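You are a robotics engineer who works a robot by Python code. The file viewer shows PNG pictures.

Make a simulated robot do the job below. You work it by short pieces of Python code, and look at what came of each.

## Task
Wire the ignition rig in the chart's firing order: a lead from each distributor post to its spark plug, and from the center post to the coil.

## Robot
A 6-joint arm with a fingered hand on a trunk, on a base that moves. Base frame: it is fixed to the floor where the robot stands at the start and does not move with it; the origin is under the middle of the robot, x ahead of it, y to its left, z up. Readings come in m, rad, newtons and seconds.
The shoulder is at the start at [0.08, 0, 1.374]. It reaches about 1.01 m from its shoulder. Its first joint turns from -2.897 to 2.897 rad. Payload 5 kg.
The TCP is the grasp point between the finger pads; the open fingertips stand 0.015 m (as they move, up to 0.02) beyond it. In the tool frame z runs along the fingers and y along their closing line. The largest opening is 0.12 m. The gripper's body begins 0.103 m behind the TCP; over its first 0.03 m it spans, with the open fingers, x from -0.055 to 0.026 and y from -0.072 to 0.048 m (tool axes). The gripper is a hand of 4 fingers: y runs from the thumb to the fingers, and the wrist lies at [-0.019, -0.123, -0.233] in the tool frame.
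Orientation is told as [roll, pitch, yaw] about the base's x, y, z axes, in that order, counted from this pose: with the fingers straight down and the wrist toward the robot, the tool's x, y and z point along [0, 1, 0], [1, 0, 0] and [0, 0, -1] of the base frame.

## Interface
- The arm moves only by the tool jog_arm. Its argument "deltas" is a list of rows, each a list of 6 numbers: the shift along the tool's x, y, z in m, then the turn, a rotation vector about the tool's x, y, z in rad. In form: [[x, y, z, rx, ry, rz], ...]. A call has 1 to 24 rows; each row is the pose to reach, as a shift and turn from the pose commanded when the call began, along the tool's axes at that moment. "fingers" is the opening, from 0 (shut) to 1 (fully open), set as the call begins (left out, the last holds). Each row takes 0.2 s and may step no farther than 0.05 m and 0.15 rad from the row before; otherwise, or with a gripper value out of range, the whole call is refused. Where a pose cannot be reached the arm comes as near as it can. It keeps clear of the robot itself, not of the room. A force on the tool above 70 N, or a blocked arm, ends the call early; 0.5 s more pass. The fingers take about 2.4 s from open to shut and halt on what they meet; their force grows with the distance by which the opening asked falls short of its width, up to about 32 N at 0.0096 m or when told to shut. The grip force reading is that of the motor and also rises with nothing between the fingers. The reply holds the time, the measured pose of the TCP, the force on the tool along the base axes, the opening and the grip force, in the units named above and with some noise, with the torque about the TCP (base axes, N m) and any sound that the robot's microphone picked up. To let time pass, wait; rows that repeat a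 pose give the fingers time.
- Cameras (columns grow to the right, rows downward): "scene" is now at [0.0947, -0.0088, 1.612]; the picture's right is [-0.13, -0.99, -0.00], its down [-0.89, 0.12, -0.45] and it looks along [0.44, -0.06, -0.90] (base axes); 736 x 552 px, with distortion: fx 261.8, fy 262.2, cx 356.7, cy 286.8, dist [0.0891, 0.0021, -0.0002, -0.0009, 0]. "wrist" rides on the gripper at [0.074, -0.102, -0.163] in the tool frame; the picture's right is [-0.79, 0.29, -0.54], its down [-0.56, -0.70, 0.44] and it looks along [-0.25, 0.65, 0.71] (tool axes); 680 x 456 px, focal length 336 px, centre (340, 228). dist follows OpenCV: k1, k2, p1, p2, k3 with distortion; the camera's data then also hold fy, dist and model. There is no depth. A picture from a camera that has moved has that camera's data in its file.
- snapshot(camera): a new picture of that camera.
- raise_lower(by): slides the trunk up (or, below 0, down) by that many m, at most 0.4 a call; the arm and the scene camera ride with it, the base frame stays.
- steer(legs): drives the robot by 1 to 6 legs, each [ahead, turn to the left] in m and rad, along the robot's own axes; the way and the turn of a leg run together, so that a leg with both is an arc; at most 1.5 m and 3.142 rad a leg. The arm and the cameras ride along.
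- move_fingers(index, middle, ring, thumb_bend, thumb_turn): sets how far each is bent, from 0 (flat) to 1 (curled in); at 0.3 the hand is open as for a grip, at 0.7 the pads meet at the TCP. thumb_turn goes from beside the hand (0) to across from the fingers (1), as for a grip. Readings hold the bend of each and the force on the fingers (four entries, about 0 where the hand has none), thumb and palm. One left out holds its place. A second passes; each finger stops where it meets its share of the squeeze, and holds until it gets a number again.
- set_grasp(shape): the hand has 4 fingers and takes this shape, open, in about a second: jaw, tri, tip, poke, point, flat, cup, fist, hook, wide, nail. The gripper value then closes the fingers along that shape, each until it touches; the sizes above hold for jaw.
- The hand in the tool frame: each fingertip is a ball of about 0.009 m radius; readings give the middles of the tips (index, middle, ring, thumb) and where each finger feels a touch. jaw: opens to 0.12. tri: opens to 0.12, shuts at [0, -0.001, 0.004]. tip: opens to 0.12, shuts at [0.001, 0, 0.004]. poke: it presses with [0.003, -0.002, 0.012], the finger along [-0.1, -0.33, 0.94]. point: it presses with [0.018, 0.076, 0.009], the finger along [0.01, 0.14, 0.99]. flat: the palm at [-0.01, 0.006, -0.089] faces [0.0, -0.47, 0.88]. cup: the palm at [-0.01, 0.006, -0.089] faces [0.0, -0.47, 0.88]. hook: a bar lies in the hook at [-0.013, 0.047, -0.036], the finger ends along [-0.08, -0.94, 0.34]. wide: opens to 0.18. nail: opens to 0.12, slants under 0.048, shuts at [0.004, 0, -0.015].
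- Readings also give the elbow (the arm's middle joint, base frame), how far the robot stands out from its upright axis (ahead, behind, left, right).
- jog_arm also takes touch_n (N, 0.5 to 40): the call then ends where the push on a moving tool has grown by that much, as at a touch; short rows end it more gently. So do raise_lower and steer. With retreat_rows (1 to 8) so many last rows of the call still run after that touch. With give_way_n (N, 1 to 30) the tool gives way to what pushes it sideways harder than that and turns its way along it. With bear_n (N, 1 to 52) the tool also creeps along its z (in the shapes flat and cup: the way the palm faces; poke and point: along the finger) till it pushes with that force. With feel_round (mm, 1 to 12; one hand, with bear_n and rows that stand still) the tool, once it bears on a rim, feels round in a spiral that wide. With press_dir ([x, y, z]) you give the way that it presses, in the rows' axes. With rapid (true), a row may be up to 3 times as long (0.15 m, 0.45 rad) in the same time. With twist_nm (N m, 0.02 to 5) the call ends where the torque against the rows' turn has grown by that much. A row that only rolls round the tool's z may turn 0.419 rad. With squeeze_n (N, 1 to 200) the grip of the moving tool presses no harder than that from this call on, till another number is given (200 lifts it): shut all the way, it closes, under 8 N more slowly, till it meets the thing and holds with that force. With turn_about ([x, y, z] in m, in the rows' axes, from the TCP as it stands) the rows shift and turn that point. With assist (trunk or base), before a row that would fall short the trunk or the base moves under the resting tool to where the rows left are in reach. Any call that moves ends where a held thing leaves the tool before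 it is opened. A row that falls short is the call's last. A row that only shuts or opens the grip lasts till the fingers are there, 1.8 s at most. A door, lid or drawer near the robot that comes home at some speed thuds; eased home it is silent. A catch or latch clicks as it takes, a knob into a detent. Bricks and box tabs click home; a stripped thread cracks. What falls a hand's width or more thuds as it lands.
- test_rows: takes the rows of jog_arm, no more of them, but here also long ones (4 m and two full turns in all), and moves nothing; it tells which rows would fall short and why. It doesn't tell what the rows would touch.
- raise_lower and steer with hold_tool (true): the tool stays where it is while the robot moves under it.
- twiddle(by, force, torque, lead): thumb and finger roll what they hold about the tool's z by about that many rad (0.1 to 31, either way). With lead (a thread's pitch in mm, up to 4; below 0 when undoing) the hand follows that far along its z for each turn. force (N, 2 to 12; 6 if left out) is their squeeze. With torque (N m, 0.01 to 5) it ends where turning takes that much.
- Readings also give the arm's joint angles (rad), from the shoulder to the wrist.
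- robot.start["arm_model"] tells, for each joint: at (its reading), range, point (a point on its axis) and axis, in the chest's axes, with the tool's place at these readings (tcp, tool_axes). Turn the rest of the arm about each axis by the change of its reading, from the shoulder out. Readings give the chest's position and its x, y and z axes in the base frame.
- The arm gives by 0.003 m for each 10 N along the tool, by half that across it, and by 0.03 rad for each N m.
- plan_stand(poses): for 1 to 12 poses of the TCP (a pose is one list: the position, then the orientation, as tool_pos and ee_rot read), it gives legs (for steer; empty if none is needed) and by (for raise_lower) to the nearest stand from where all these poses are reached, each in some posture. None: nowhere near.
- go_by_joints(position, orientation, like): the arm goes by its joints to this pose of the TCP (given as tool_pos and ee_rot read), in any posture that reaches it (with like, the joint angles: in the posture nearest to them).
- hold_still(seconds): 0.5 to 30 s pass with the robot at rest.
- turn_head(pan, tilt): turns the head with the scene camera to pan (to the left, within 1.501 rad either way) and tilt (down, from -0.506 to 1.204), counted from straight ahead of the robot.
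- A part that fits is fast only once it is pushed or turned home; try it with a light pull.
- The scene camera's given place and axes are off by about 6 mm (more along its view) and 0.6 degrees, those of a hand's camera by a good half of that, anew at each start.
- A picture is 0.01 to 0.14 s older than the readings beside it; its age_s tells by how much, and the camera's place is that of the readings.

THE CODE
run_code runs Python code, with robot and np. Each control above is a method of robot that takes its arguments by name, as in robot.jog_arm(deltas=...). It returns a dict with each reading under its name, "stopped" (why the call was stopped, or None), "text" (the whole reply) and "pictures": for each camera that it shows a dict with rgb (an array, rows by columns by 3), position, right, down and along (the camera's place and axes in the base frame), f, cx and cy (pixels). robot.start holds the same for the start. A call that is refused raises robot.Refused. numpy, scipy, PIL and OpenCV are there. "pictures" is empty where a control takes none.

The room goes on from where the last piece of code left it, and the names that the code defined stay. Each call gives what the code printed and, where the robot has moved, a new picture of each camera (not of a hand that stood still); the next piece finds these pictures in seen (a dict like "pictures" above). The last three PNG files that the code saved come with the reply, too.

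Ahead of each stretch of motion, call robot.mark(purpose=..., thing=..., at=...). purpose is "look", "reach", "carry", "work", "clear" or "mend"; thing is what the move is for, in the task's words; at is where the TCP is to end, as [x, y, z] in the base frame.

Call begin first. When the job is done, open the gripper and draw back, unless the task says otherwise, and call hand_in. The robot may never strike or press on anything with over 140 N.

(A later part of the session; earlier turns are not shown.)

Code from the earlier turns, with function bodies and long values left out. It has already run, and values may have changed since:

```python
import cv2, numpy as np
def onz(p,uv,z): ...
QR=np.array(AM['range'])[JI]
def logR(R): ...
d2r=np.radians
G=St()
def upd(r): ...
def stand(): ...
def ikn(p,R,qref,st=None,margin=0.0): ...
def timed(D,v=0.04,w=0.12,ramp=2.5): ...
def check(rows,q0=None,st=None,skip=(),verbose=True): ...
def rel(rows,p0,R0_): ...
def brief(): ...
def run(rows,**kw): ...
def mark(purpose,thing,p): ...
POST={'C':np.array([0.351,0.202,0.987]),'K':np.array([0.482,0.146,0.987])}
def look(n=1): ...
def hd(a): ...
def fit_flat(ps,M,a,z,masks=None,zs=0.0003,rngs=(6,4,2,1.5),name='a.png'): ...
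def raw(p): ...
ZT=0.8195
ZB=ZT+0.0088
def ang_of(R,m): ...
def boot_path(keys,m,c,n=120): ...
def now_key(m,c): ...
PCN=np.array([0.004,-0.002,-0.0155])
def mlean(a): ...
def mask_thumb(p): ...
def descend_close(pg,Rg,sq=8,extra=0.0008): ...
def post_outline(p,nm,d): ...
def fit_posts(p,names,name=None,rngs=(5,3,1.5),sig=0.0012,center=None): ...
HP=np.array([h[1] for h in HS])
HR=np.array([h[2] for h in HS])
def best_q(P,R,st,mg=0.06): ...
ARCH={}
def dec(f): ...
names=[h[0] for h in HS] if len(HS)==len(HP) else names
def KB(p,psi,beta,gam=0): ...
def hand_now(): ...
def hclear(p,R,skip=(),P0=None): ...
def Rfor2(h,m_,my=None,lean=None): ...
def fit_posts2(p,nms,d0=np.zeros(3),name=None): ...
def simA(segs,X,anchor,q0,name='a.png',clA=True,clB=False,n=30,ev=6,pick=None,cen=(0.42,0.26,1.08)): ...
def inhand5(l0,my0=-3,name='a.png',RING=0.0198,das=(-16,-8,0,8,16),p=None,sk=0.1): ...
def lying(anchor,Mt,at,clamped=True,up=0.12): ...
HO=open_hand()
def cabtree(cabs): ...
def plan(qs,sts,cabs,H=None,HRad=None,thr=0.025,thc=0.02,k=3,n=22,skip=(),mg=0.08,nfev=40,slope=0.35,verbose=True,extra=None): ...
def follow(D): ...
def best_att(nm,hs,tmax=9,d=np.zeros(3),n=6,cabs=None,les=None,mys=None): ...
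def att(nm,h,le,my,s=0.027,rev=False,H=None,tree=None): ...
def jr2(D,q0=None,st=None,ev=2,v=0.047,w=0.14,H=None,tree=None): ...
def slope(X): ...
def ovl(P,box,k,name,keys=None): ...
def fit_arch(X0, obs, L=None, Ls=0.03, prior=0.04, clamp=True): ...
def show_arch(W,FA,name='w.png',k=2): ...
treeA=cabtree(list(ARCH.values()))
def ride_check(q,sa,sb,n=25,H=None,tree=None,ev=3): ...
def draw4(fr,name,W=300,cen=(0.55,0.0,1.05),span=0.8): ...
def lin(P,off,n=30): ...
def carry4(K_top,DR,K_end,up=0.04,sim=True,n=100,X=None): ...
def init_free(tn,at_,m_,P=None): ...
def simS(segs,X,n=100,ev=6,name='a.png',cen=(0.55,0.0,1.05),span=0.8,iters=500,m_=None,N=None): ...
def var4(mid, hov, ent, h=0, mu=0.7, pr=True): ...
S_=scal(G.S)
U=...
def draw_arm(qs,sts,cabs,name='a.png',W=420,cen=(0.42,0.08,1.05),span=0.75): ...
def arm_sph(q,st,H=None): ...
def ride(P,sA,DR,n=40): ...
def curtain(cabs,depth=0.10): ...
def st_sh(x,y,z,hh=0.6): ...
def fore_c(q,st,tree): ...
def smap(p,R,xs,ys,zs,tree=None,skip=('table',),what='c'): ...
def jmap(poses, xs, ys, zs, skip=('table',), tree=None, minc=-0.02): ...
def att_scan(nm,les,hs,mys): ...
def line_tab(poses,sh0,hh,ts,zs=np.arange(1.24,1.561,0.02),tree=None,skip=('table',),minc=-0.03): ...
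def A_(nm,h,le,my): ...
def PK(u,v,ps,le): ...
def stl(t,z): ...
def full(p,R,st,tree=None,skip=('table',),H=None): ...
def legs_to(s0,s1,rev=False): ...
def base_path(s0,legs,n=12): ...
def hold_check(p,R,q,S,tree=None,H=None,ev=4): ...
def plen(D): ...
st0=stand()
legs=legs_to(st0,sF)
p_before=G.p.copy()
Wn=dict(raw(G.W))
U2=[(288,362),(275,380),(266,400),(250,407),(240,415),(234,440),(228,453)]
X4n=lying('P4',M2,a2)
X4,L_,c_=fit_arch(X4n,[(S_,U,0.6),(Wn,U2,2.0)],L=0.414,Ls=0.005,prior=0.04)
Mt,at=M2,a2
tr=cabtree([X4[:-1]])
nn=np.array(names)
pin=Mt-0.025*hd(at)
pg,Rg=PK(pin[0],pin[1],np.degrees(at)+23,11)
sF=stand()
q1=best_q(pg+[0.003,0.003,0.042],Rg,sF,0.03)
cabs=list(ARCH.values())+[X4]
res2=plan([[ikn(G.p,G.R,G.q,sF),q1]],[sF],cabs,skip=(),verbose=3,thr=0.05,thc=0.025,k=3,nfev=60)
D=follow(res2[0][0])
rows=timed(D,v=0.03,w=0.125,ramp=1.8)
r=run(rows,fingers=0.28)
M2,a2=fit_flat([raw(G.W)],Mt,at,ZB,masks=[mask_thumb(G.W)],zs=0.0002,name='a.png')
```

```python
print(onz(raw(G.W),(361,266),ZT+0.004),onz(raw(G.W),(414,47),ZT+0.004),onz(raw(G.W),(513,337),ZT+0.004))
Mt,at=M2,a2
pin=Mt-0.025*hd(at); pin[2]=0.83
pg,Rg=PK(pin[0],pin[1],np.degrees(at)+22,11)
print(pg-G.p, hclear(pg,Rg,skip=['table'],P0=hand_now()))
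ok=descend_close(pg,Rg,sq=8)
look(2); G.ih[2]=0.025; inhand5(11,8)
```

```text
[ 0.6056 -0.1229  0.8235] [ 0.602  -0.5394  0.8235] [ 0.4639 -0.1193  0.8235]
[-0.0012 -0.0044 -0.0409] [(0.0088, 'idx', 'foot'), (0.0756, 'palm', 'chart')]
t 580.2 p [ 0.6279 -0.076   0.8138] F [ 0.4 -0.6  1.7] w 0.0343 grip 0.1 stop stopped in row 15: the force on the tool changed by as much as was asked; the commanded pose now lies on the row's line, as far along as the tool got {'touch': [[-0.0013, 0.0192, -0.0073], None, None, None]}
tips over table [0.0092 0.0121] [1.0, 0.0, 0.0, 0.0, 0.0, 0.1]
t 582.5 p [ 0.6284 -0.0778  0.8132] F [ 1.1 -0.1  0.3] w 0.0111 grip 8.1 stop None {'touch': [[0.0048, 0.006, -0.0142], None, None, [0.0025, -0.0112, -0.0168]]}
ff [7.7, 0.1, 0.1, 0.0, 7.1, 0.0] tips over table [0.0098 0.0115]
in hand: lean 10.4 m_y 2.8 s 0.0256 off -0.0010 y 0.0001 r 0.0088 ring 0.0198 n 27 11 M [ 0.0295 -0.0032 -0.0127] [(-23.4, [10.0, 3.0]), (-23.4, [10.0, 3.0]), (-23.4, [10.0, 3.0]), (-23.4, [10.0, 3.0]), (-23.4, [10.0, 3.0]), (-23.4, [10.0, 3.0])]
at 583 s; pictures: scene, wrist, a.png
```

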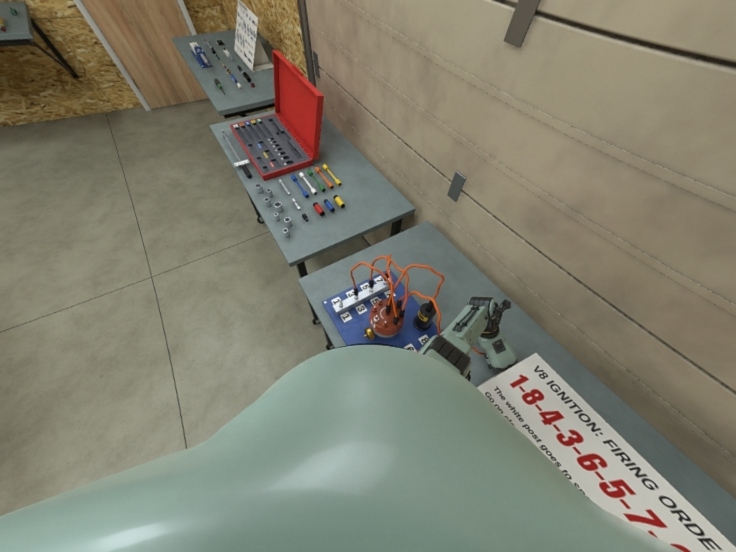

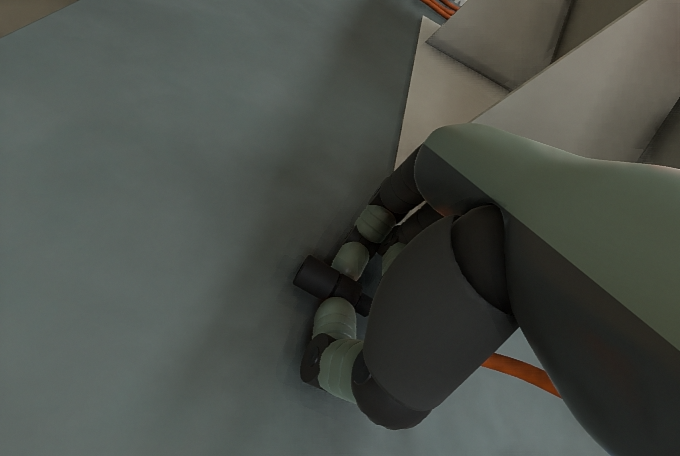

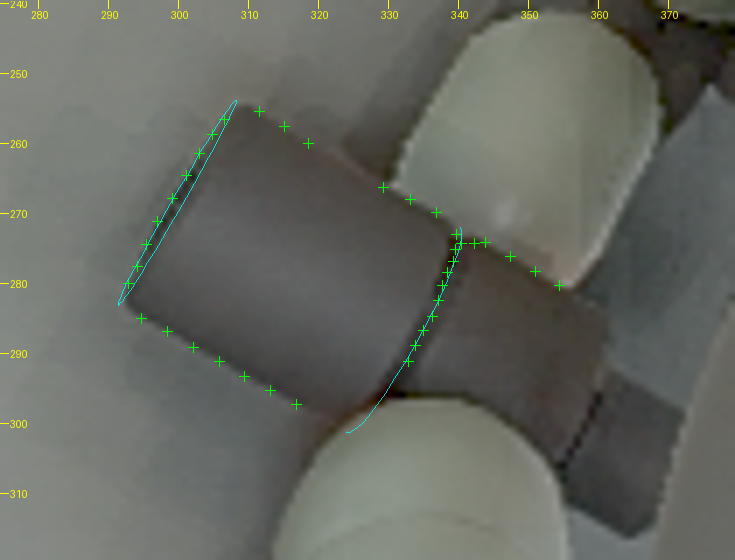

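```python
for le in (11,14,17,21):
  for my in (-6,-2,2):
    o=[]
    for h in (-30,-25,-20,-15,-10):
        p,R,b,cb=att('D2',h,le,my,s=0.0256,rev=False,H=HP,tree=treeA)
        q=best_q(p,R,stand(),0.03)
        o.append('%d:%.1f%s%s'%(h,b[0]*1e3,b[1],'' if q is not None else '!'))
    print(le,my,o)
```

```text
11 -6 ['-30:-2.3D1', '-25:0.2D1', '-20:1.6D0', '-15:-2.5D0', '-10:-5.5D0!']
11 -2 ['-30:-0.8D1', '-25:1.5D1', '-20:2.8D0', '-15:-0.7D0', '-10:-2.9D0!']
11 2 ['-30:0.9D1', '-25:3.0D1', '-20:4.6D0', '-15:1.7D0', '-10:-0.1D0!']
14 -6 ['-30:-2.1D1', '-25:0.4D1', '-20:2.5D0', '-15:-1.3D0', '-10:-3.9D0!']
14 -2 ['-30:-0.4D1', '-25:1.9D1', '-20:3.9D0', '-15:0.8D0', '-10:-1.2D0!']
14 2 ['-30:1.4D1', '-25:3.5D1', '-20:5.8D1', '-15:3.3D0', '-10:1.7C!']
17 -6 ['-30:-1.8D1', '-25:0.6D1', '-20:3.2D1', '-15:-0.0D0', '-10:-2.2D0!']
17 -2 ['-30:-0.0D1', '-25:2.2D1', '-20:4.7D1', '-15:2.2D0', '-10:0.6D0!']
17 2 ['-30:1.9D1', '-25:4.0D1', '-20:6.2D1', '-15:4.4C', '-10:1.4C!']
21 -6 ['-30:-1.4D1', '-25:0.9D1', '-20:3.5D1', '-15:1.9D0', '-10:0.0D0!']
21 -2 ['-30:0.5D1', '-25:2.8D1', '-20:5.1D1', '-15:4.3D0', '-10:1.9C!']
21 2 ['-30:2.6D1', '-25:4.6D1', '-20:6.8C', '-15:4.1C', '-10:0.9C!']
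at 583 s; pictures: none, as the robot has not moved
```

```python
r=run([(G.p-[0,0,0.0018],G.R)]*3,fingers=0.0,squeeze_n=30)
print(r['finger forces'],(G.p+G.tips[[0,3]]@G.R.T)[:,2]-ZT)
look(2); inhand5(10,-3)
```

```text
t 583.5 p [ 0.6289 -0.0764  0.8134] F [ 1.  -0.1  2.8] w 0.0099 grip 30.0 stop None {'touch': [[0.0049, 0.0067, -0.0155], None, None, [0.002, -0.0099, -0.0177]]}
[30.6, 0.1, 0.0, 0.0, 27.7, 0.1] [0.0096 0.0129]
in hand: lean 11.2 m_y -6.6 s 0.0255 off -0.0018 y -0.0000 r 0.0088 ring 0.0198 n 28 10 M [ 0.029  -0.0071 -0.0137] [(-25.1, [11.0, -7.0]), (-25.1, [11.0, -7.0]), (-25.1, [11.0, -7.0]), (-25.1, [11.0, -7.0]), (-25.1, [11.0, -7.0]), (-25.1, [11.0, -7.0])]
at 584 s; pictures: scene, wrist, a.png
```

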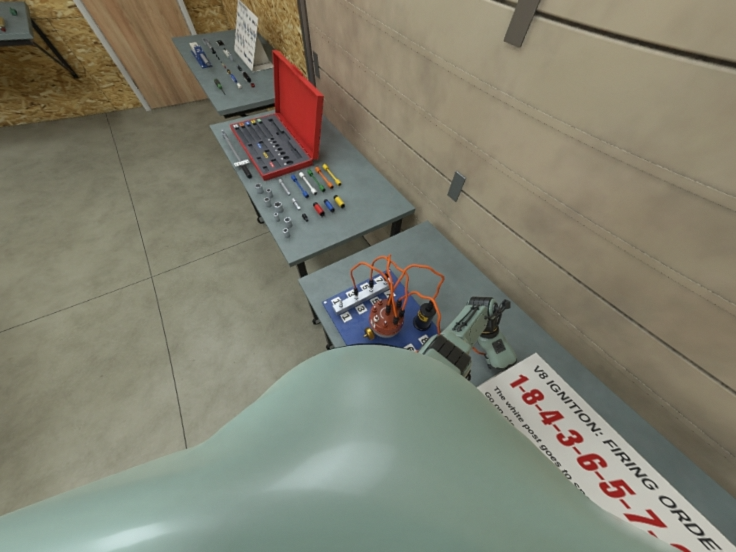

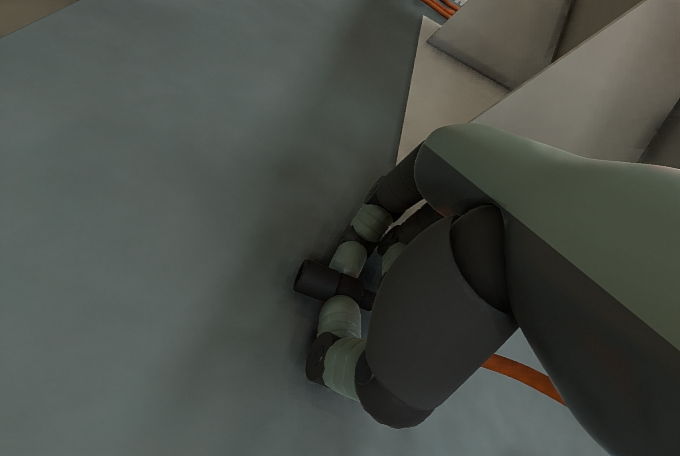

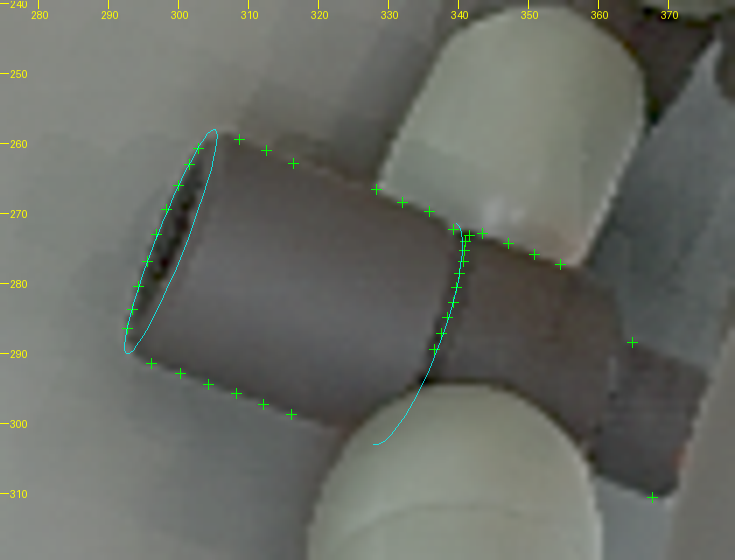

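```python
m=mlean(d2r(11)); c=PCN.copy()
Rf=Rfor2(-20,G.bm,0,15); mf=Rf.T@np.array([0,0,-1.0])
k0=now_key(mf,c); print(np.round(k0[0],3),np.degrees(k0[1:]))
hov=POST['D2']+[-0.004,0.001,0.0255+0.021]
KC_=[k0,KB((0.634,-0.058,0.93),2,2,0),KB((0.595,-0.005,1.10),25,-8,6),KB((0.48,0.07,1.225),70,-12,18),KB((0.345,0.16,1.205),125,15,20),KB((0.288,0.235,1.11),155,60,6),KB((0.305,0.258,1.05),158,82,2),KB(hov,160,90,0)]
D=boot_path(KC_,mf,c,n=400)
print(np.degrees(np.linalg.norm(logR(D[-1][1].T@Rf))))
def feas_along(D,sts,ev=20):
    for i in list(range(0,len(D)-1,ev))+[len(D)-1]:
        p,R=D[i]; o=[]
        for st in sts:
            q=best_q(p,R,st,-0.3)
            if q is None: o.append('   -    '); continue
            mm=np.minimum(q-QR[:,0],QR[:,1]-q); j=mm.argmin()
            o.append('%5.2f q%d'%(mm[j],j+1))
        P=p+HP@R.T
        dc=treeA.query(P)[0]-HR-0.0035
        print(i,(p+R@c).round(3),' '.join(o),'c %.0f %s'%(dc.min()*1e3,names[dc.argmin()]),hclear(p,R,skip=['table'],P0=HP)[0])
feas_along(D,[stl(t,1.5235) for t in (0.075,0,-0.06,-0.12)])
```

```text
[ 0.628 -0.074  0.829] [-5.703   4.1172 -1.17  ]
1.0873440308705363e-14
0 [ 0.628 -0.074  0.829]  0.61 q3    -        -        -     c 74 flange (0.0154, 'idx', 'foot')
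20 [ 0.634 -0.064  0.899]  0.46 q5  0.57 q5    -        -     c 61 flange (0.0528, 'palm', 'chart')
40 [ 0.631 -0.049  0.969]  0.36 q5  0.41 q5  0.51 q5    -     c 56 flange (0.034, 'palm', 'chart')
60 [ 0.616 -0.027  1.042]  0.33 q5  0.35 q5  0.39 q5  0.48 q5 c 66 flange (0.0366, 'ring', 'chart')
80 [ 0.595 -0.005  1.1  ]  0.34 q5  0.35 q5  0.38 q5  0.43 q5 c 88 flange (0.0655, 'ring', 'chart')
100 [0.57  0.015 1.145]  0.36 q5  0.37 q5  0.40 q5  0.44 q5 c 104 flange (0.1029, 'ring', 'chart')
120 [0.539 0.035 1.187]  0.29 q3  0.41 q5  0.44 q5  0.48 q5 c 103 thumb (0.1475, 'ring', 'chart')
140 [0.506 0.054 1.216]  0.14 q3  0.34 q3  0.49 q5  0.53 q5 c 95 thumb (0.1868, 'ring', 'chart')
160 [0.475 0.073 1.225]  0.04 q3  0.23 q3  0.40 q3  0.57 q2 c 87 thumb (0.2042, 'thumb', 'K')
180 [0.445 0.092 1.224] -0.01 q3  0.17 q3  0.33 q3  0.51 q3 c 80 thumb (0.203, 'thumb', 'K')
200 [0.415 0.11  1.221] -0.05 q3  0.13 q3  0.29 q3  0.46 q3 c 75 thumb (0.1934, 'thumb', 'D5')
220 [0.387 0.128 1.216] -0.08 q3  0.10 q3  0.26 q3  0.44 q3 c 80 thumb (0.1823, 'thumb', 'D6')
240 [0.362 0.145 1.21 ] -0.09 q3  0.10 q3  0.26 q3  0.44 q3 c 77 idx (0.1723, 'thumb', 'D6')
260 [0.342 0.163 1.204] -0.08 q3  0.11 q3  0.27 q3  0.45 q3 c 74 idx (0.1647, 'thumb', 'D6')
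280 [0.325 0.18  1.191] -0.06 q3  0.13 q3  0.30 q3  0.48 q3 c 70 idx (0.153, 'thumb', 'C')
300 [0.309 0.197 1.171] -0.01 q3  0.18 q3  0.35 q3  0.52 q2 c 64 idx (0.1353, 'thumb', 'C')
320 [0.296 0.214 1.147]  0.07 q3  0.26 q3  0.39 q2  0.52 q2 c 43 idx (0.1156, 'idx', 'C')
340 [0.289 0.229 1.121]  0.08 q2  0.25 q2  0.38 q2  0.51 q2 c 36 idx (0.0965, 'thumb', 'C')
360 [0.29  0.244 1.092]  0.07 q2  0.24 q2  0.37 q2  0.51 q2 c 25 ring (0.0756, 'thumb', 'C')
380 [0.301 0.257 1.058]  0.09 q2  0.25 q2  0.39 q2  0.53 q2 c 26 ring (0.0518, 'thumb', 'C')
399 [0.339 0.255 1.031]  0.10 q2  0.26 q2  0.41 q2  0.56 q2 c 15 thumb (0.0161, 'thumb', 'C')
at 584 s; pictures: none, as the robot has not moved
```

```python
sF=stand()
HB=np.r_[HP,[c+G.bm*x for x in (0.004,0.017)]]; HBr=np.r_[HR,0.009,0.009]
A4=POST['P4']+[0,0,0.023]
def ex(p,R,Q):
    nk=p+R@(c-G.bm*0.017)
    return np.maximum(np.linalg.norm(nk-A4,axis=1)-0.365,0)*60
pa,Ra=D[20]; pb,Rb=D[380]
qa=best_q(pa,Ra,sF,0.0); qb=best_q(pb,Rb,sF,0.0); qm1=best_q(*D[130],sF,-0.3); qm2=best_q(*D[260],sF,-0.3)
cabs=list(ARCH.values())
res=plan([[qa,qm1,qm2,qb]],[sF],cabs,H=HB,HRad=HBr,skip=(),verbose=3,thr=0.04,thc=0.03,k=5,n=30,nfev=80,mg=0.13,extra=ex)
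Dm=res[0][0]
for p,R in Dm[::15]+[Dm[-1]]: print((p+R@c).round(3),np.degrees(ang_of(R,mf)).round(0))
print(plen(Dm))
```

```text
0 [ 0.633 -0.066  0.883] [ 0.64  0.45  1.04 -0.67 -1.54  2.01] rigid 0.053 palm cab 0.008 fore
3 [ 0.63  -0.044  0.951] [ 0.63  0.42  1.31 -0.64 -1.66  1.58] rigid 0.041 palm cab 0.030 fore
6 [ 0.6   -0.011  1.015] [ 0.55  0.35  1.6  -0.66 -1.76  1.23] rigid 0.055 ring cab 0.044 fore
9 [0.557 0.027 1.077] [ 0.43  0.29  1.87 -0.72 -1.83  0.91] rigid 0.105 ring cab 0.071 cam
12 [0.507 0.065 1.128] [ 0.28  0.23  2.08 -0.8  -1.86  0.62] rigid 0.128 boot cab 0.048 thumb
15 [0.452 0.099 1.157] [ 0.11  0.16  2.24 -0.86 -1.85  0.38] rigid 0.139 boot cab 0.030 thumb
18 [0.399 0.128 1.159] [-0.08  0.07  2.33 -0.91 -1.79  0.2 ] rigid 0.130 boot cab 0.036 boot
21 [0.353 0.157 1.143] [-0.27 -0.04  2.34 -0.96 -1.7   0.08] rigid 0.105 boot cab 0.036 idx
24 [0.318 0.189 1.112] [-0.43 -0.11  2.25 -1.02 -1.59  0.01] rigid 0.076 boot cab 0.029 idx
27 [0.304 0.225 1.075] [-0.52 -0.14  2.1  -1.07 -1.42 -0.07] rigid 0.060 boot cab 0.033 ring
29 [0.316 0.254 1.055] [-0.5  -0.14  1.99 -1.07 -1.25 -0.16] rigid 0.051 boot cab 0.026 ring
[ 0.634 -0.064  0.899] [-1.  3. -0.]
[ 0.633 -0.043  0.965] [15.  9. -1.]
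[ 0.604 -0.01   1.027] [31. 13.  1.]
[0.561 0.029 1.087] [46. 17.  5.]
[0.511 0.068 1.138] [61. 22.  9.]
[0.456 0.103 1.168] [75. 28. 14.]
[0.4   0.132 1.172] [90. 36. 17.]
[0.351 0.16  1.158] [104.  46.  19.]
[0.312 0.189 1.128] [117.  57.  19.]
[0.29  0.222 1.089] [132.  69.  16.]
[0.301 0.257 1.058] [158.  79.   3.]
(np.float64(0.6539929387313522), np.float64(173.80447687902273))
at 584 s; pictures: none, as the robot has not moved
```

```python
ks=[k0]
for i in (0,30,60,75,90,105,120,135):
    p,R=Dm[i]; ks.append((p+R@c,)+tuple(ang_of(R,mf)))
ks[1]=KB((0.633,-0.064,0.895),0,4,-1)
ks+= [KB((0.307,0.250,1.052),152,82,8),KB(hov,155,90,5)]
ks[-1]=KB(hov,152,90,8)
D=boot_path(ks,mf,c,n=500)
print(np.degrees(np.linalg.norm(logR(D[-1][1].T@Rf))))
cc=jr2(D,v=0.036,w=0.125,H=HP,ev=3)
m=G.bm.copy()
O,q=simA([(D,sF)],X4,'P4',G.q,cen=(0.42,0.12,1.05),ev=3,n=54)
```

```text
3.965467498226239e-15
rows 31 clear (0.016, 'thumb', 'C', 30) joint margin 0.06 max step 0.18 end q [-0.44 -0.13  1.8  -1.28 -1.11 -0.06]
0 [ 0.629 -0.073  0.836] [ 0.65  0.55  0.68 -0.66 -1.38  2.2 ] r 20 idx c 6 fore
3 [ 0.631 -0.056  0.924] [ 0.63  0.42  1.17 -0.65 -1.58  1.86] r 45 palm c 14 fore
6 [ 0.613 -0.022  1.003] [ 0.58  0.36  1.5  -0.65 -1.72  1.39] r 43 palm c 33 fore
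9 [0.574 0.02  1.077] [ 0.48  0.32  1.79 -0.7  -1.82  0.99] r 88 ring c 70 fore
12 [0.513 0.067 1.137] [ 0.31  0.24  2.06 -0.79 -1.86  0.65] r 130 thumb c 53 thumb
15 [0.448 0.107 1.169] [ 0.11  0.16  2.24 -0.86 -1.85  0.38] r 149 idx c 29 thumb
18 [0.386 0.14  1.171] [-0.1   0.06  2.34 -0.92 -1.78  0.18] r 138 thumb c 41 idx
21 [0.332 0.173 1.146] [-0.31 -0.05  2.32 -0.98 -1.68  0.06] r 110 idx c 35 idx
24 [0.295 0.21  1.104] [-0.48 -0.12  2.19 -1.04 -1.53 -0.01] r 74 idx c 31 idx
27 [0.3   0.245 1.062] [-0.5  -0.16  2.03 -1.08 -1.26 -0.13] r 50 thumb c 27 ring
30 [0.339 0.255 1.032] [-0.44 -0.13  1.8  -1.28 -1.11 -0.06] r 16 thumb c 15 thumb
min: rigid 16 cable 6
rows 28 clear (0.016, 'thumb', 'C', 27) joint margin 0.06 max step 0.22 end q [-0.44 -0.13  1.8  -1.28 -1.11 -0.06]
   P6D4 hand [0.0276, 'thumb'] 14 arm 0.01 0
   P3D3 hand [0.0261, 'thumb'] 27 arm 0.176 27
   P5D5 hand [0.0615, 'ring'] 27 arm 0.145 0
   KC hand [0.0146, 'thumb'] 27 arm 0.066 3
   P7D6 hand [0.0332, 'thumb'] 27 arm 0.163 0
   q2 min -0.16 q3 0.70..2.35 q6 min -1.86 q7 -0.13..2.19
[ 0.628 -0.074  0.829] dist 0.345 dir [-0.6  -0.31 -0.74] mom 0.3 F 57 gap -0.000 ring top 0.991
[ 0.632 -0.068  0.873] dist 0.337 dir [-0.61 -0.3  -0.74] mom -0.1 F 9 gap -0.000 ring top 1.008
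[ 0.632 -0.059  0.915] dist 0.329 dir [-0.61 -0.32 -0.72] mom -0.2 F 27 gap 0.001 ring top 1.026
[ 0.627 -0.045  0.954] dist 0.321 dir [-0.62 -0.39 -0.68] mom -0.2 F 48 gap 0.004 ring top 1.048
[ 0.616 -0.028  0.992] dist 0.314 dir [-0.62 -0.47 -0.63] mom -0.1 F 61 gap 0.008 ring top 1.072
[ 0.603 -0.009  1.029] dist 0.309 dir [-0.58 -0.59 -0.56] mom 0.0 F 69 gap 0.009 mid top 1.095
[0.585 0.011 1.063] dist 0.303 dir [-0.55 -0.65 -0.52] mom 0.1 F 76 gap 0.010 mid top 1.118
[0.56  0.032 1.094] dist 0.297 dir [-0.52 -0.7  -0.49] mom 0.3 F 81 gap 0.011 mid top 1.140
[0.533 0.052 1.121] dist 0.292 dir [-0.49 -0.74 -0.46] mom 0.4 F 85 gap 0.011 thumb top 1.158
[0.503 0.073 1.144] dist 0.290 dir [-0.47 -0.78 -0.41] mom 0.5 F 87 gap 0.011 thumb top 1.173
[0.47  0.094 1.164] dist 0.289 dir [-0.46 -0.82 -0.35] mom 0.7 F 89 gap 0.010 thumb top 1.186
[0.431 0.116 1.171] dist 0.281 dir [-0.49 -0.81 -0.31] mom 0.8 F 93 gap 0.010 thumb top 1.192
[0.392 0.137 1.171] dist 0.274 dir [-0.59 -0.78 -0.22] mom 0.9 F 95 gap 0.012 thumb top 1.193
[0.354 0.158 1.159] dist 0.262 dir [-0.73 -0.68 -0.12] mom 1.0 F 98 gap 0.014 thumb top 1.188
[0.321 0.181 1.137] dist 0.251 dir [-0.82 -0.56 -0.04] mom 1.1 F 99 gap 0.016 thumb top 1.180
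[0.298 0.206 1.109] dist 0.243 dir [-0.85 -0.53 -0.04] mom 1.0 F 99 gap 0.016 thumb top 1.170
[0.292 0.232 1.077] dist 0.241 dir [-0.81 -0.58 -0.07] mom 0.8 F 97 gap 0.016 thumb top 1.156
[0.315 0.252 1.045] dist 0.240 dir [-0.79 -0.6  -0.1 ] mom 0.4 F 95 gap 0.015 thumb top 1.141
[0.339 0.255 1.031] dist 0.238 dir [-0.8  -0.58 -0.1 ] mom 0.3 F 95 gap 0.016 thumb top 1.135
at 584 s; pictures: a.png
```

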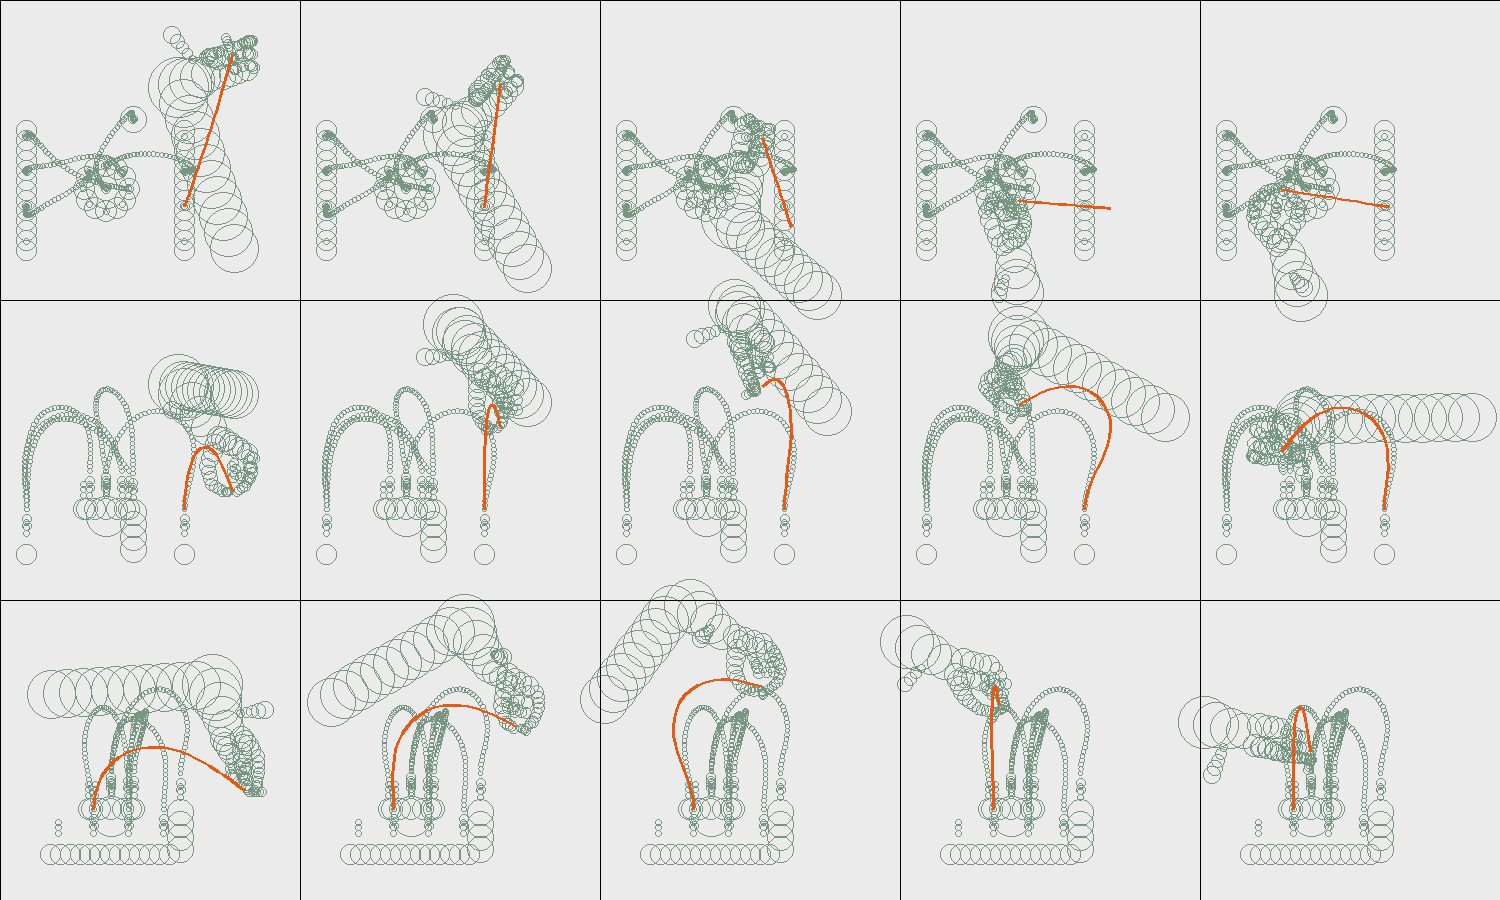

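```python
isp=int(np.argmin([np.linalg.norm(p+R@c-np.array([0.47,0.094,1.164])) for p,R in D]))
rows1=timed(D[:isp+1],v=0.036,w=0.125,ramp=1.8); rows2=timed(D[isp:],v=0.03,w=0.125,ramp=1.8)
print(len(rows1),len(rows2))
tr_=robot.test_rows(deltas=rel((rows1+rows2)[::2]+[rows2[-1]],G.p,G.R)); print(tr_['text'][:400])
mark('carry','lead from spark plug 4 to its distributor post',D[-1][0])
r=run(rows1); print(r['finger forces'])
look(2); inhand5(11,-6)
```

```text
16 17
every row is in reach
fingertips at the last pose, as now bent (base frame): [[0.277, 0.334, 1.029], [0.228, 0.326, 1.06], [0.226, 0.325, 1.082], [0.272, 0.307, 1.034]]
t 587.2 p [0.4719 0.0856 1.1491] F [ 1.5 -0.3 -0.2] w 0.0096 grip 30.5 stop None {'touch': [[0.006, 0.0067, -0.0152], None, None, [0.0028, -0.01, -0.0177]]}
[27.3, 0.0, 0.1, 0.0, 27.1, 0.0]
in hand: lean 11.6 m_y -7.4 s 0.0259 off -0.0011 y -0.0001 r 0.0089 ring 0.0198 n 33 9 M [ 0.0288 -0.0067 -0.0125] [(-27.2, [12.0, -7.0]), (-27.1, [12.0, -7.0]), (-27.1, [12.0, -7.0]), (-27.1, [12.0, -7.0]), (-27.1, [12.0, -7.0]), (-27.1, [12.0, -7.0])]
at 587 s; pictures: scene, wrist, a.png
```

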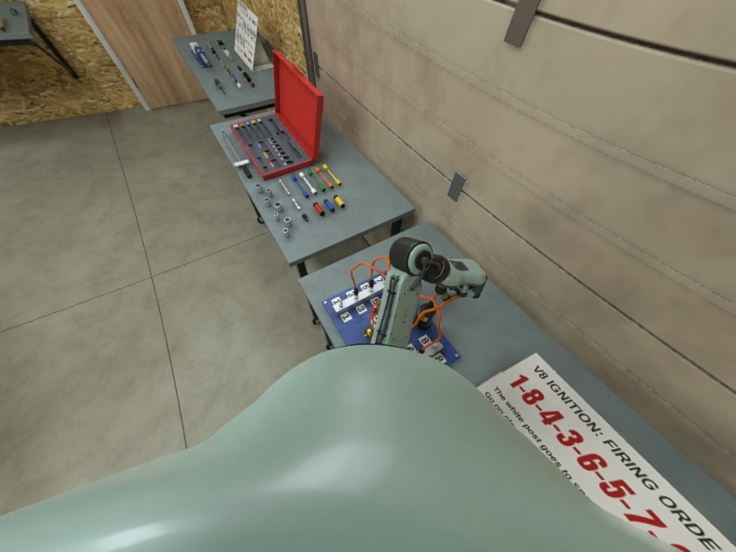

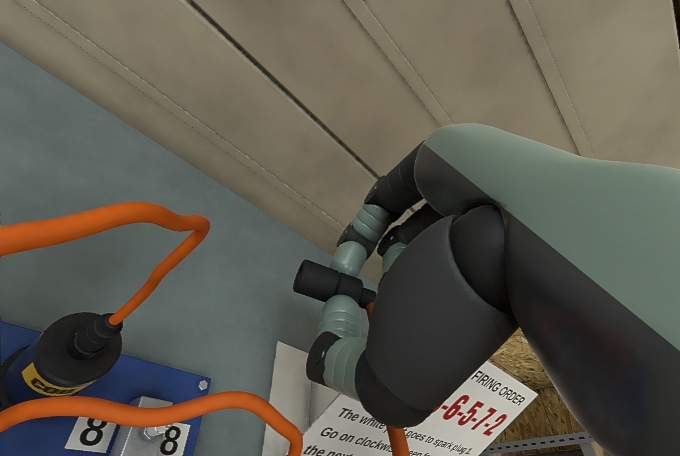

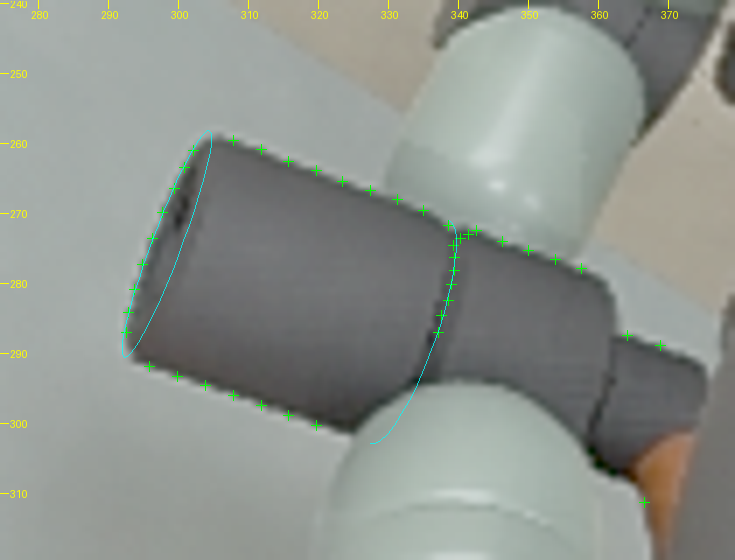

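```python
show_arch(raw(G.W),ARCH,'s.png',k=1)
r=run(timed(follow(D[isp:]),v=0.03,w=0.125,ramp=1.8)); print(r['finger forces'])
look(3); inhand5(11,-6)
ovl(raw(G.W),(160,150,480,400),4,'w.png')
```

```text
t 591.2 p [0.3542 0.2528 1.03  ] F [-0.2 -0.4  0.3] w 0.0095 grip 29.6 stop None {'touch': [[0.0064, 0.0063, -0.0158], None, None, [0.0014, -0.0085, -0.0185]]}
[27.2, 0.0, 0.0, 0.0, 26.9, 0.1]
in hand: lean 10.0 m_y -8.8 s 0.0257 off -0.0012 y -0.0000 r 0.0088 ring 0.0198 n 32 9 M [ 0.0287 -0.0072 -0.0133] [(-29.9, [10.0, -9.0]), (-29.8, [10.0, -9.0]), (-29.8, [10.0, -9.0]), (-29.8, [10.0, -9.0]), (-29.8, [10.0, -9.0]), (-29.8, [10.0, -9.0])]
at 591 s; pictures: scene, wrist, s.png, a.png, w.png
```

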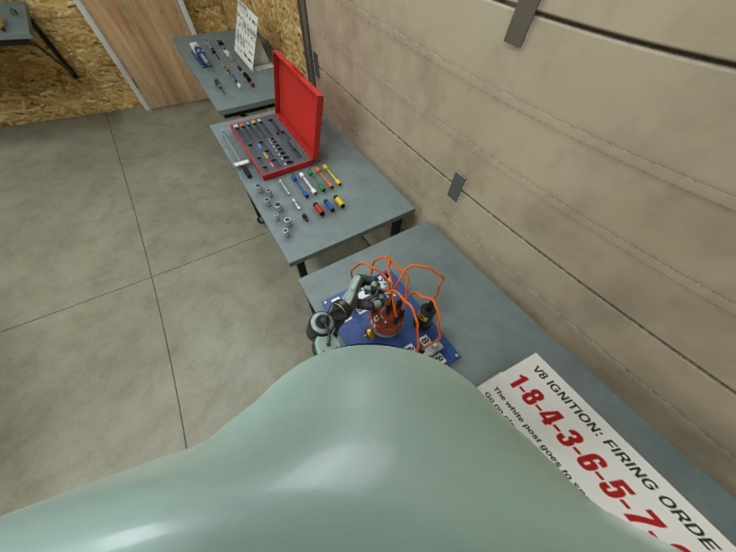

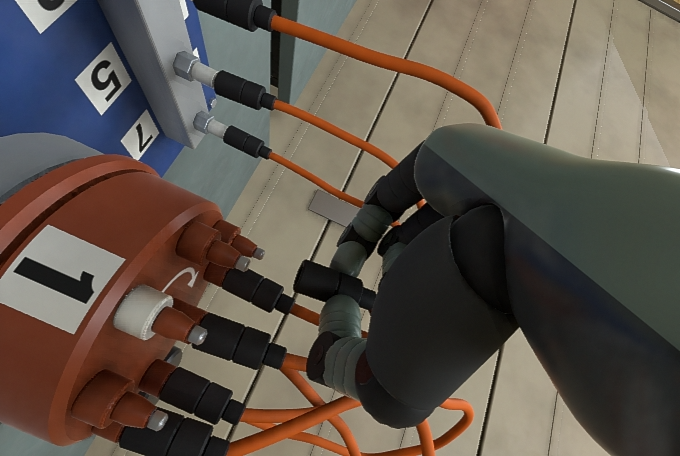

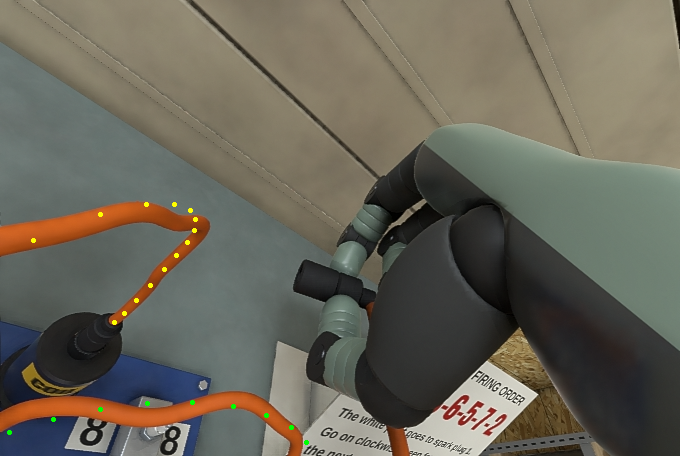

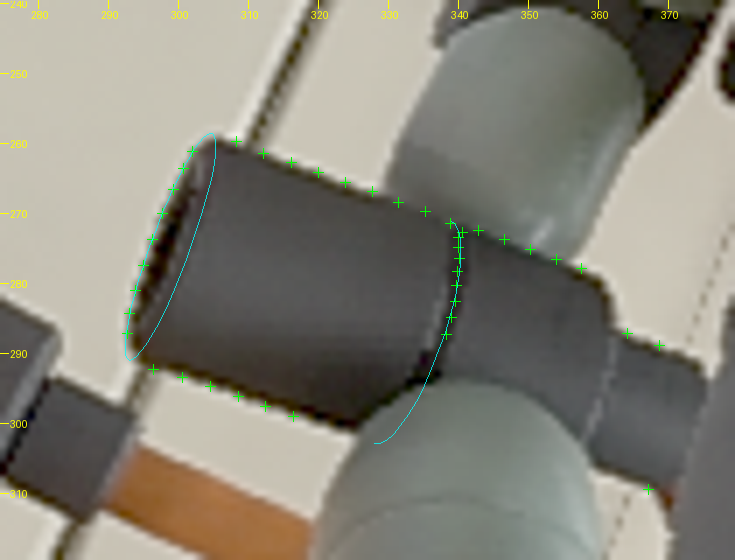

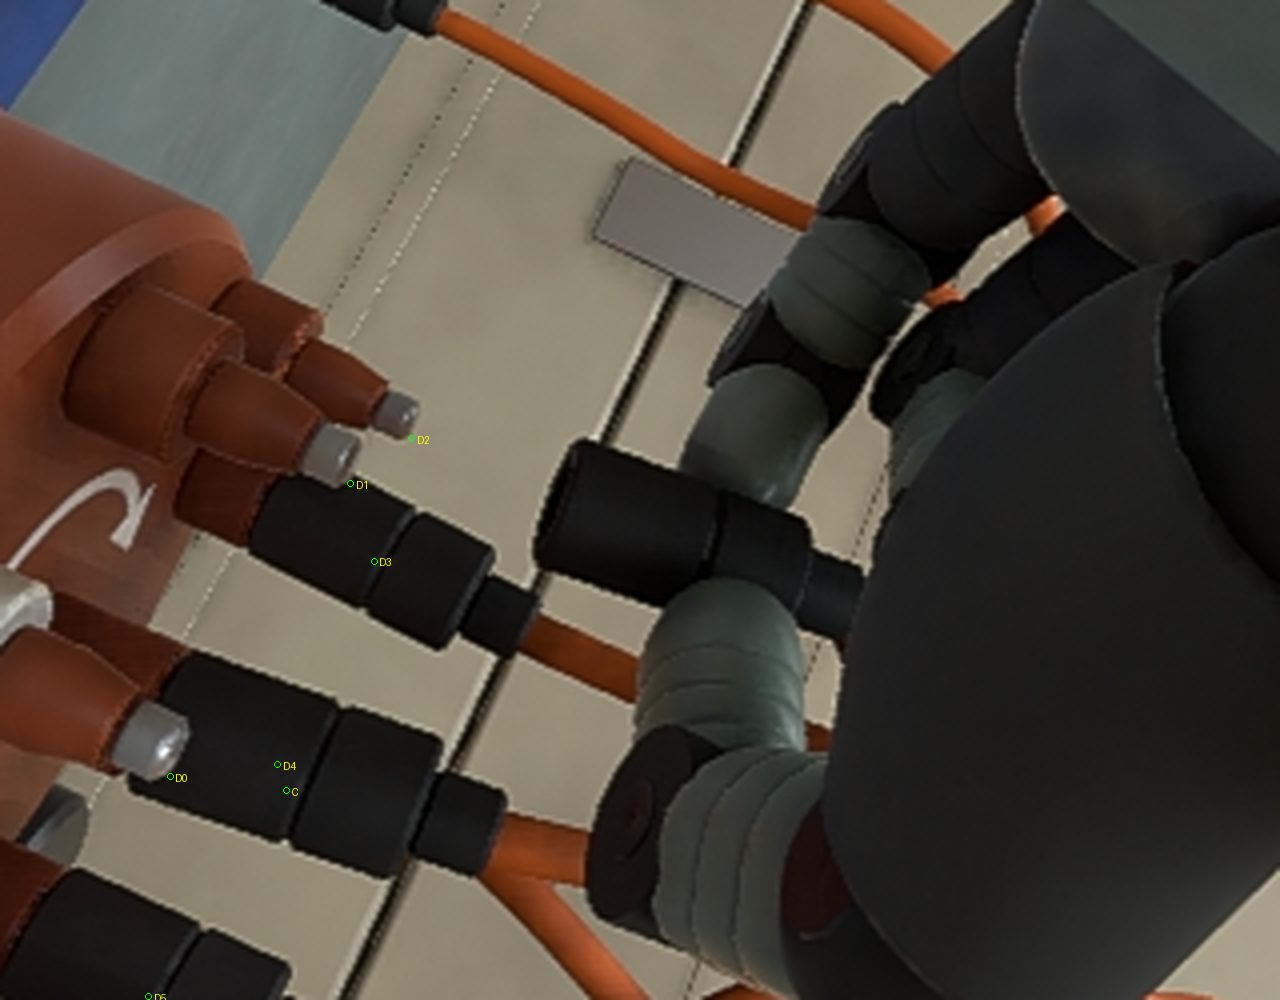

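```python
d=fit_posts2(raw(G.W),['D2','D1','D0','D7'],[0.001,0.004,0.0],name='a.png') if False else fit_posts2(raw(G.W),['D2','D1','D0','D7'],[0.001,0.004,0.0])
o=best_att('D2',(-24,-22,-20,-18),tmax=9,d=d)
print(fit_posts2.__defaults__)
keep={k:v.copy() for k,v in POST.items()}
for k in POST: POST[k]=keep[k]+d
ovl(raw(G.W),(130,200,330,440),4.5,'w.png')
for k in POST: POST[k]=keep[k]
```

```text
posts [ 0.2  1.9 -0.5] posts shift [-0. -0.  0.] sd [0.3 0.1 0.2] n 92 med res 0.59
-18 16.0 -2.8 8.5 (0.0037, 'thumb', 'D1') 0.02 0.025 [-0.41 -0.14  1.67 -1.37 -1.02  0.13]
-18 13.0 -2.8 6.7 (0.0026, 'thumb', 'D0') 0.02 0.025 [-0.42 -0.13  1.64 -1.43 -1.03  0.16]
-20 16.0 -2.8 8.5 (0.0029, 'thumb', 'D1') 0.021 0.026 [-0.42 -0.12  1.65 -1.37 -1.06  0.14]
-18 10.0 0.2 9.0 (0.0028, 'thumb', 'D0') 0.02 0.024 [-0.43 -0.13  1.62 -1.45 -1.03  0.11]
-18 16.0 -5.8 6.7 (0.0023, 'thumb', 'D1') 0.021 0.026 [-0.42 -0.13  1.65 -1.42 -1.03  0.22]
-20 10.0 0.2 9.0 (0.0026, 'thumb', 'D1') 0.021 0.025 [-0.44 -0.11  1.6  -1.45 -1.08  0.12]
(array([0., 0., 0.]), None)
at 591 s; pictures: w.png
```

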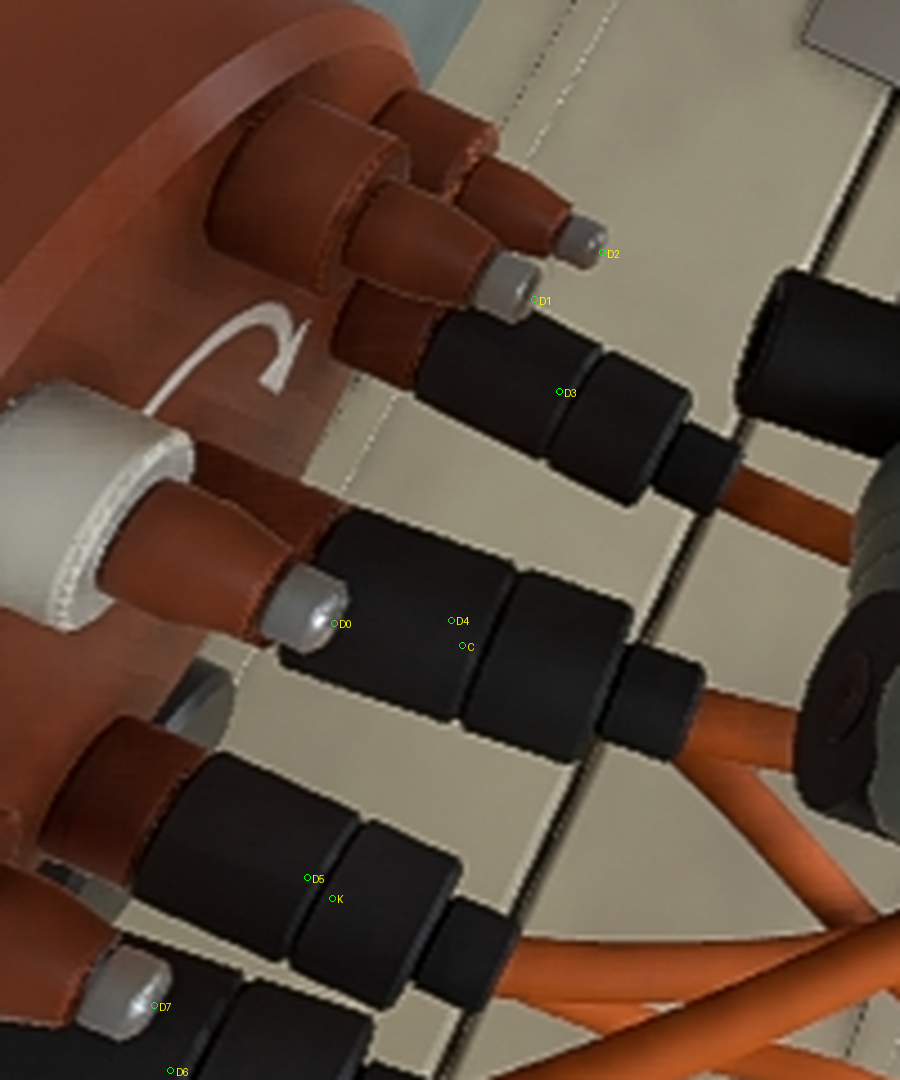

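```python
print(dec(fit_posts)[:2500]); print(dec(post_outline)[:1200]); print(dec(raw))
d2_=fit_posts2(raw(G.W),['D2','D1','D0'],[0.0005,0.003,0.0],name='a.png')
```

```text
(p,names,name,rngs,sig,center) L34:; k=next(range(3)); yield gaussian_filter((np.sqrt(p['rgb'][[Ellipsis,k]].astype(float))*16),0.6); goto 34; L166:; img=[]; d=np.zeros(3); L220:; rng=next(rngs); L242:; k=next(names); yield post_outline(p,k,d); goto 242; L276:; O=[]; L328:; o=next(O); yield o[0]; goto 328; L346:; U=np.concatenate([]); L408:; o=next(O); yield o[1]; goto 408; L426:; N=np.concatenate([]); L488:; o=next(O); yield o[2]; goto 488; L506:; P=np.concatenate([]); L588:; i=next(enumerate(O))#0; o=#1; yield ([i]*len(o[0])); goto 588; L638:; own=np.concatenate([]); ok=((((hand_mask(U,p)&(U[[:,0]]>4))&(U[[:,1]]>4))&(U[[:,0]]<675))&(U[[:,1]]<451)); C=p['position']; V=(P-C); L=np.linalg.norm(V,axis=1); V=(V/=L[[:,None]]); L900:; k=next(POST); w=(POST[k][:2]-C[:2]); t=((V[[:,:2]]@w)/(V[[:,:2]]**2).sum(1)); Q=(C+(V*t[[:,None]])); dd=np.linalg.norm((Q[[:,:2]]-POST[k][:2]),axis=1); dz=(POST[k][2]-Q[[:,2]]); if FALSE (k not in DONE) goto 1280; goto 1282; L1280:; L1282:; rad=0.0105; if FALSE (k in DONE) goto 1350; goto 1352; L1350:; L1352:; ok=((((t>0)&(t<(L-0.012)))&(dd<rad))&=!(dz&(-0.03>-0.002))); goto 900; L1372:; ts=np.arange((-rng-1),(rng+1.01),0.25); X=(U[[:,None]]+(ts[[None,:,None]]*N[[:,None]])); L1540:; a_=next(img); yield map_coordinates(a_,[X[(Ellipsis, 1)],X[(Ellipsis, 0)]],order=1,mode='nearest'); goto 1540; L1590:; I=np.stack([],-1); g=np.zeros(I.shape[:2]); g[[:,2:-2]]=np.linalg.norm((I[[:,4:]]-I[[:,:-4]]),axis=-1); sc=(g*np.exp((-0.5*((ts/(rng*0.8))**2)))); sc[[:,:4]]=0; sc[[:,-4:]]=0; j=sc.argmax(1); ii=np.arange(len(U)); ok=(ok&=(g[[ii,j]]>7)); jj=np.clip((j[[:,None]]+np.arange(-3,4)),0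,(len(ts)-1)); w=(g[[ii[[:,None]],jj]]**3); off=((w*ts[jj]).sum(1)/(w.sum(1)+1e-09)); L2348:; k=next(range(3)); yield (((proj(p,(P+(np.eye(3)[k]*0.0001)))-U)*N).sum(1)/0.0001); goto 2348; L2484:; J=np.stack([],1)[ok]; y=off[ok]; x=np.zeros(3); L2584:; it=next(range(8)); wt=((2.7777777777777777/(1+((((J@x)-y)/((0.25*rng)+0.2))**2)))*0.35); H=((J.T@(J*wt[[:,None]]))+(np.eye(3)/(sig**2))); x=np.linalg.solve(H,((J.T@(wt*y))-(d/(sig**2)))); goto 2584; L2870:; d=(d+x); goto 220; L2890:; np.where((dz>0.017),0.0105,0.007); print('posts shift',(d*1000).round(1),'sd',(np.sqrt(np.diag(np.linalg.inv(H)))*1000).round(1),'n',ok.sum(),('med res %.2f'%np.median(np.abs(((J@x)-y))))); if FALSE name goto 3530; L3314:; k=next(names); yield post_outline(p,k,d)[0]; goto 3314; L3354:; U=np.concatenate([]); if TRUE center goto 3420; L3420:; c=proj(p,POST[names[0]])[0]; zoom(p,[(c[0]-9
(p,nm,d) T=(POST[nm]+d); U=[]; Nn=[]; if FALSE (nm[0]=='P') goto 66; goto 68; L66:; L68:; prof=((0.0205, 0.031, 0.0068, 0.0068)+[(0.0205, 0.031, 0.0088, 0.0088)]); C=p['position']; w=((C-T)*(1, 1, 0)); e1=(w/np.linalg.norm(w)); e2=np.cross(UP,e1); P=[]; Tn=[]; In=[]; L238:; s0=next(prof)#0; s1=#1; r0=#2; r1=#3; L256:; k=next((0.2, 0.5, 0.8)); L266:; sg=next((1, -1)); c=(T-(UP*(s0+((s1-s0)*k)))); P.append((c+((sg*e2)*(r0+((r1-r0)*k))))); Tn.append(UP); In.append(c); goto 266; L462:; goto 256; L470:; goto 238; L478:; el=(abs((C[2]-T[2]))/np.linalg.norm((C-T))); L594:; k=next((-0.0008, 0.0008)); P.append(((T+(e2*k))-((np.sign((C[2]-T[2]))*e1)*0.0015))); Tn.append(e2); In.append((T-(UP*0.004))); goto 594; L810:; P=np.array(P); u=proj(p,np.r_[[P,(P+(np.array(Tn)*0.0001)),In]]).reshape(3,-1,2); t=(u[1]-u[0]); n=np.stack([t[[:,1]],-t[[:,0]]],1); n=(n/=np.linalg.norm(n,axis=1)[[:,None]]); n=(n*=np.sign(((u[0]-u[2])*n).sum(1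))[[:,None]]); return [u[0],n,P]
(p) return cal(p,so=np.zeros(3),nu=np.zeros(6))
posts [ 1.3  2.1 -0.9] posts shift [ 0. -0. -0.] sd [0.5 0.1 0.3] n 66 med res 0.37
at 591 s; pictures: a.png
```

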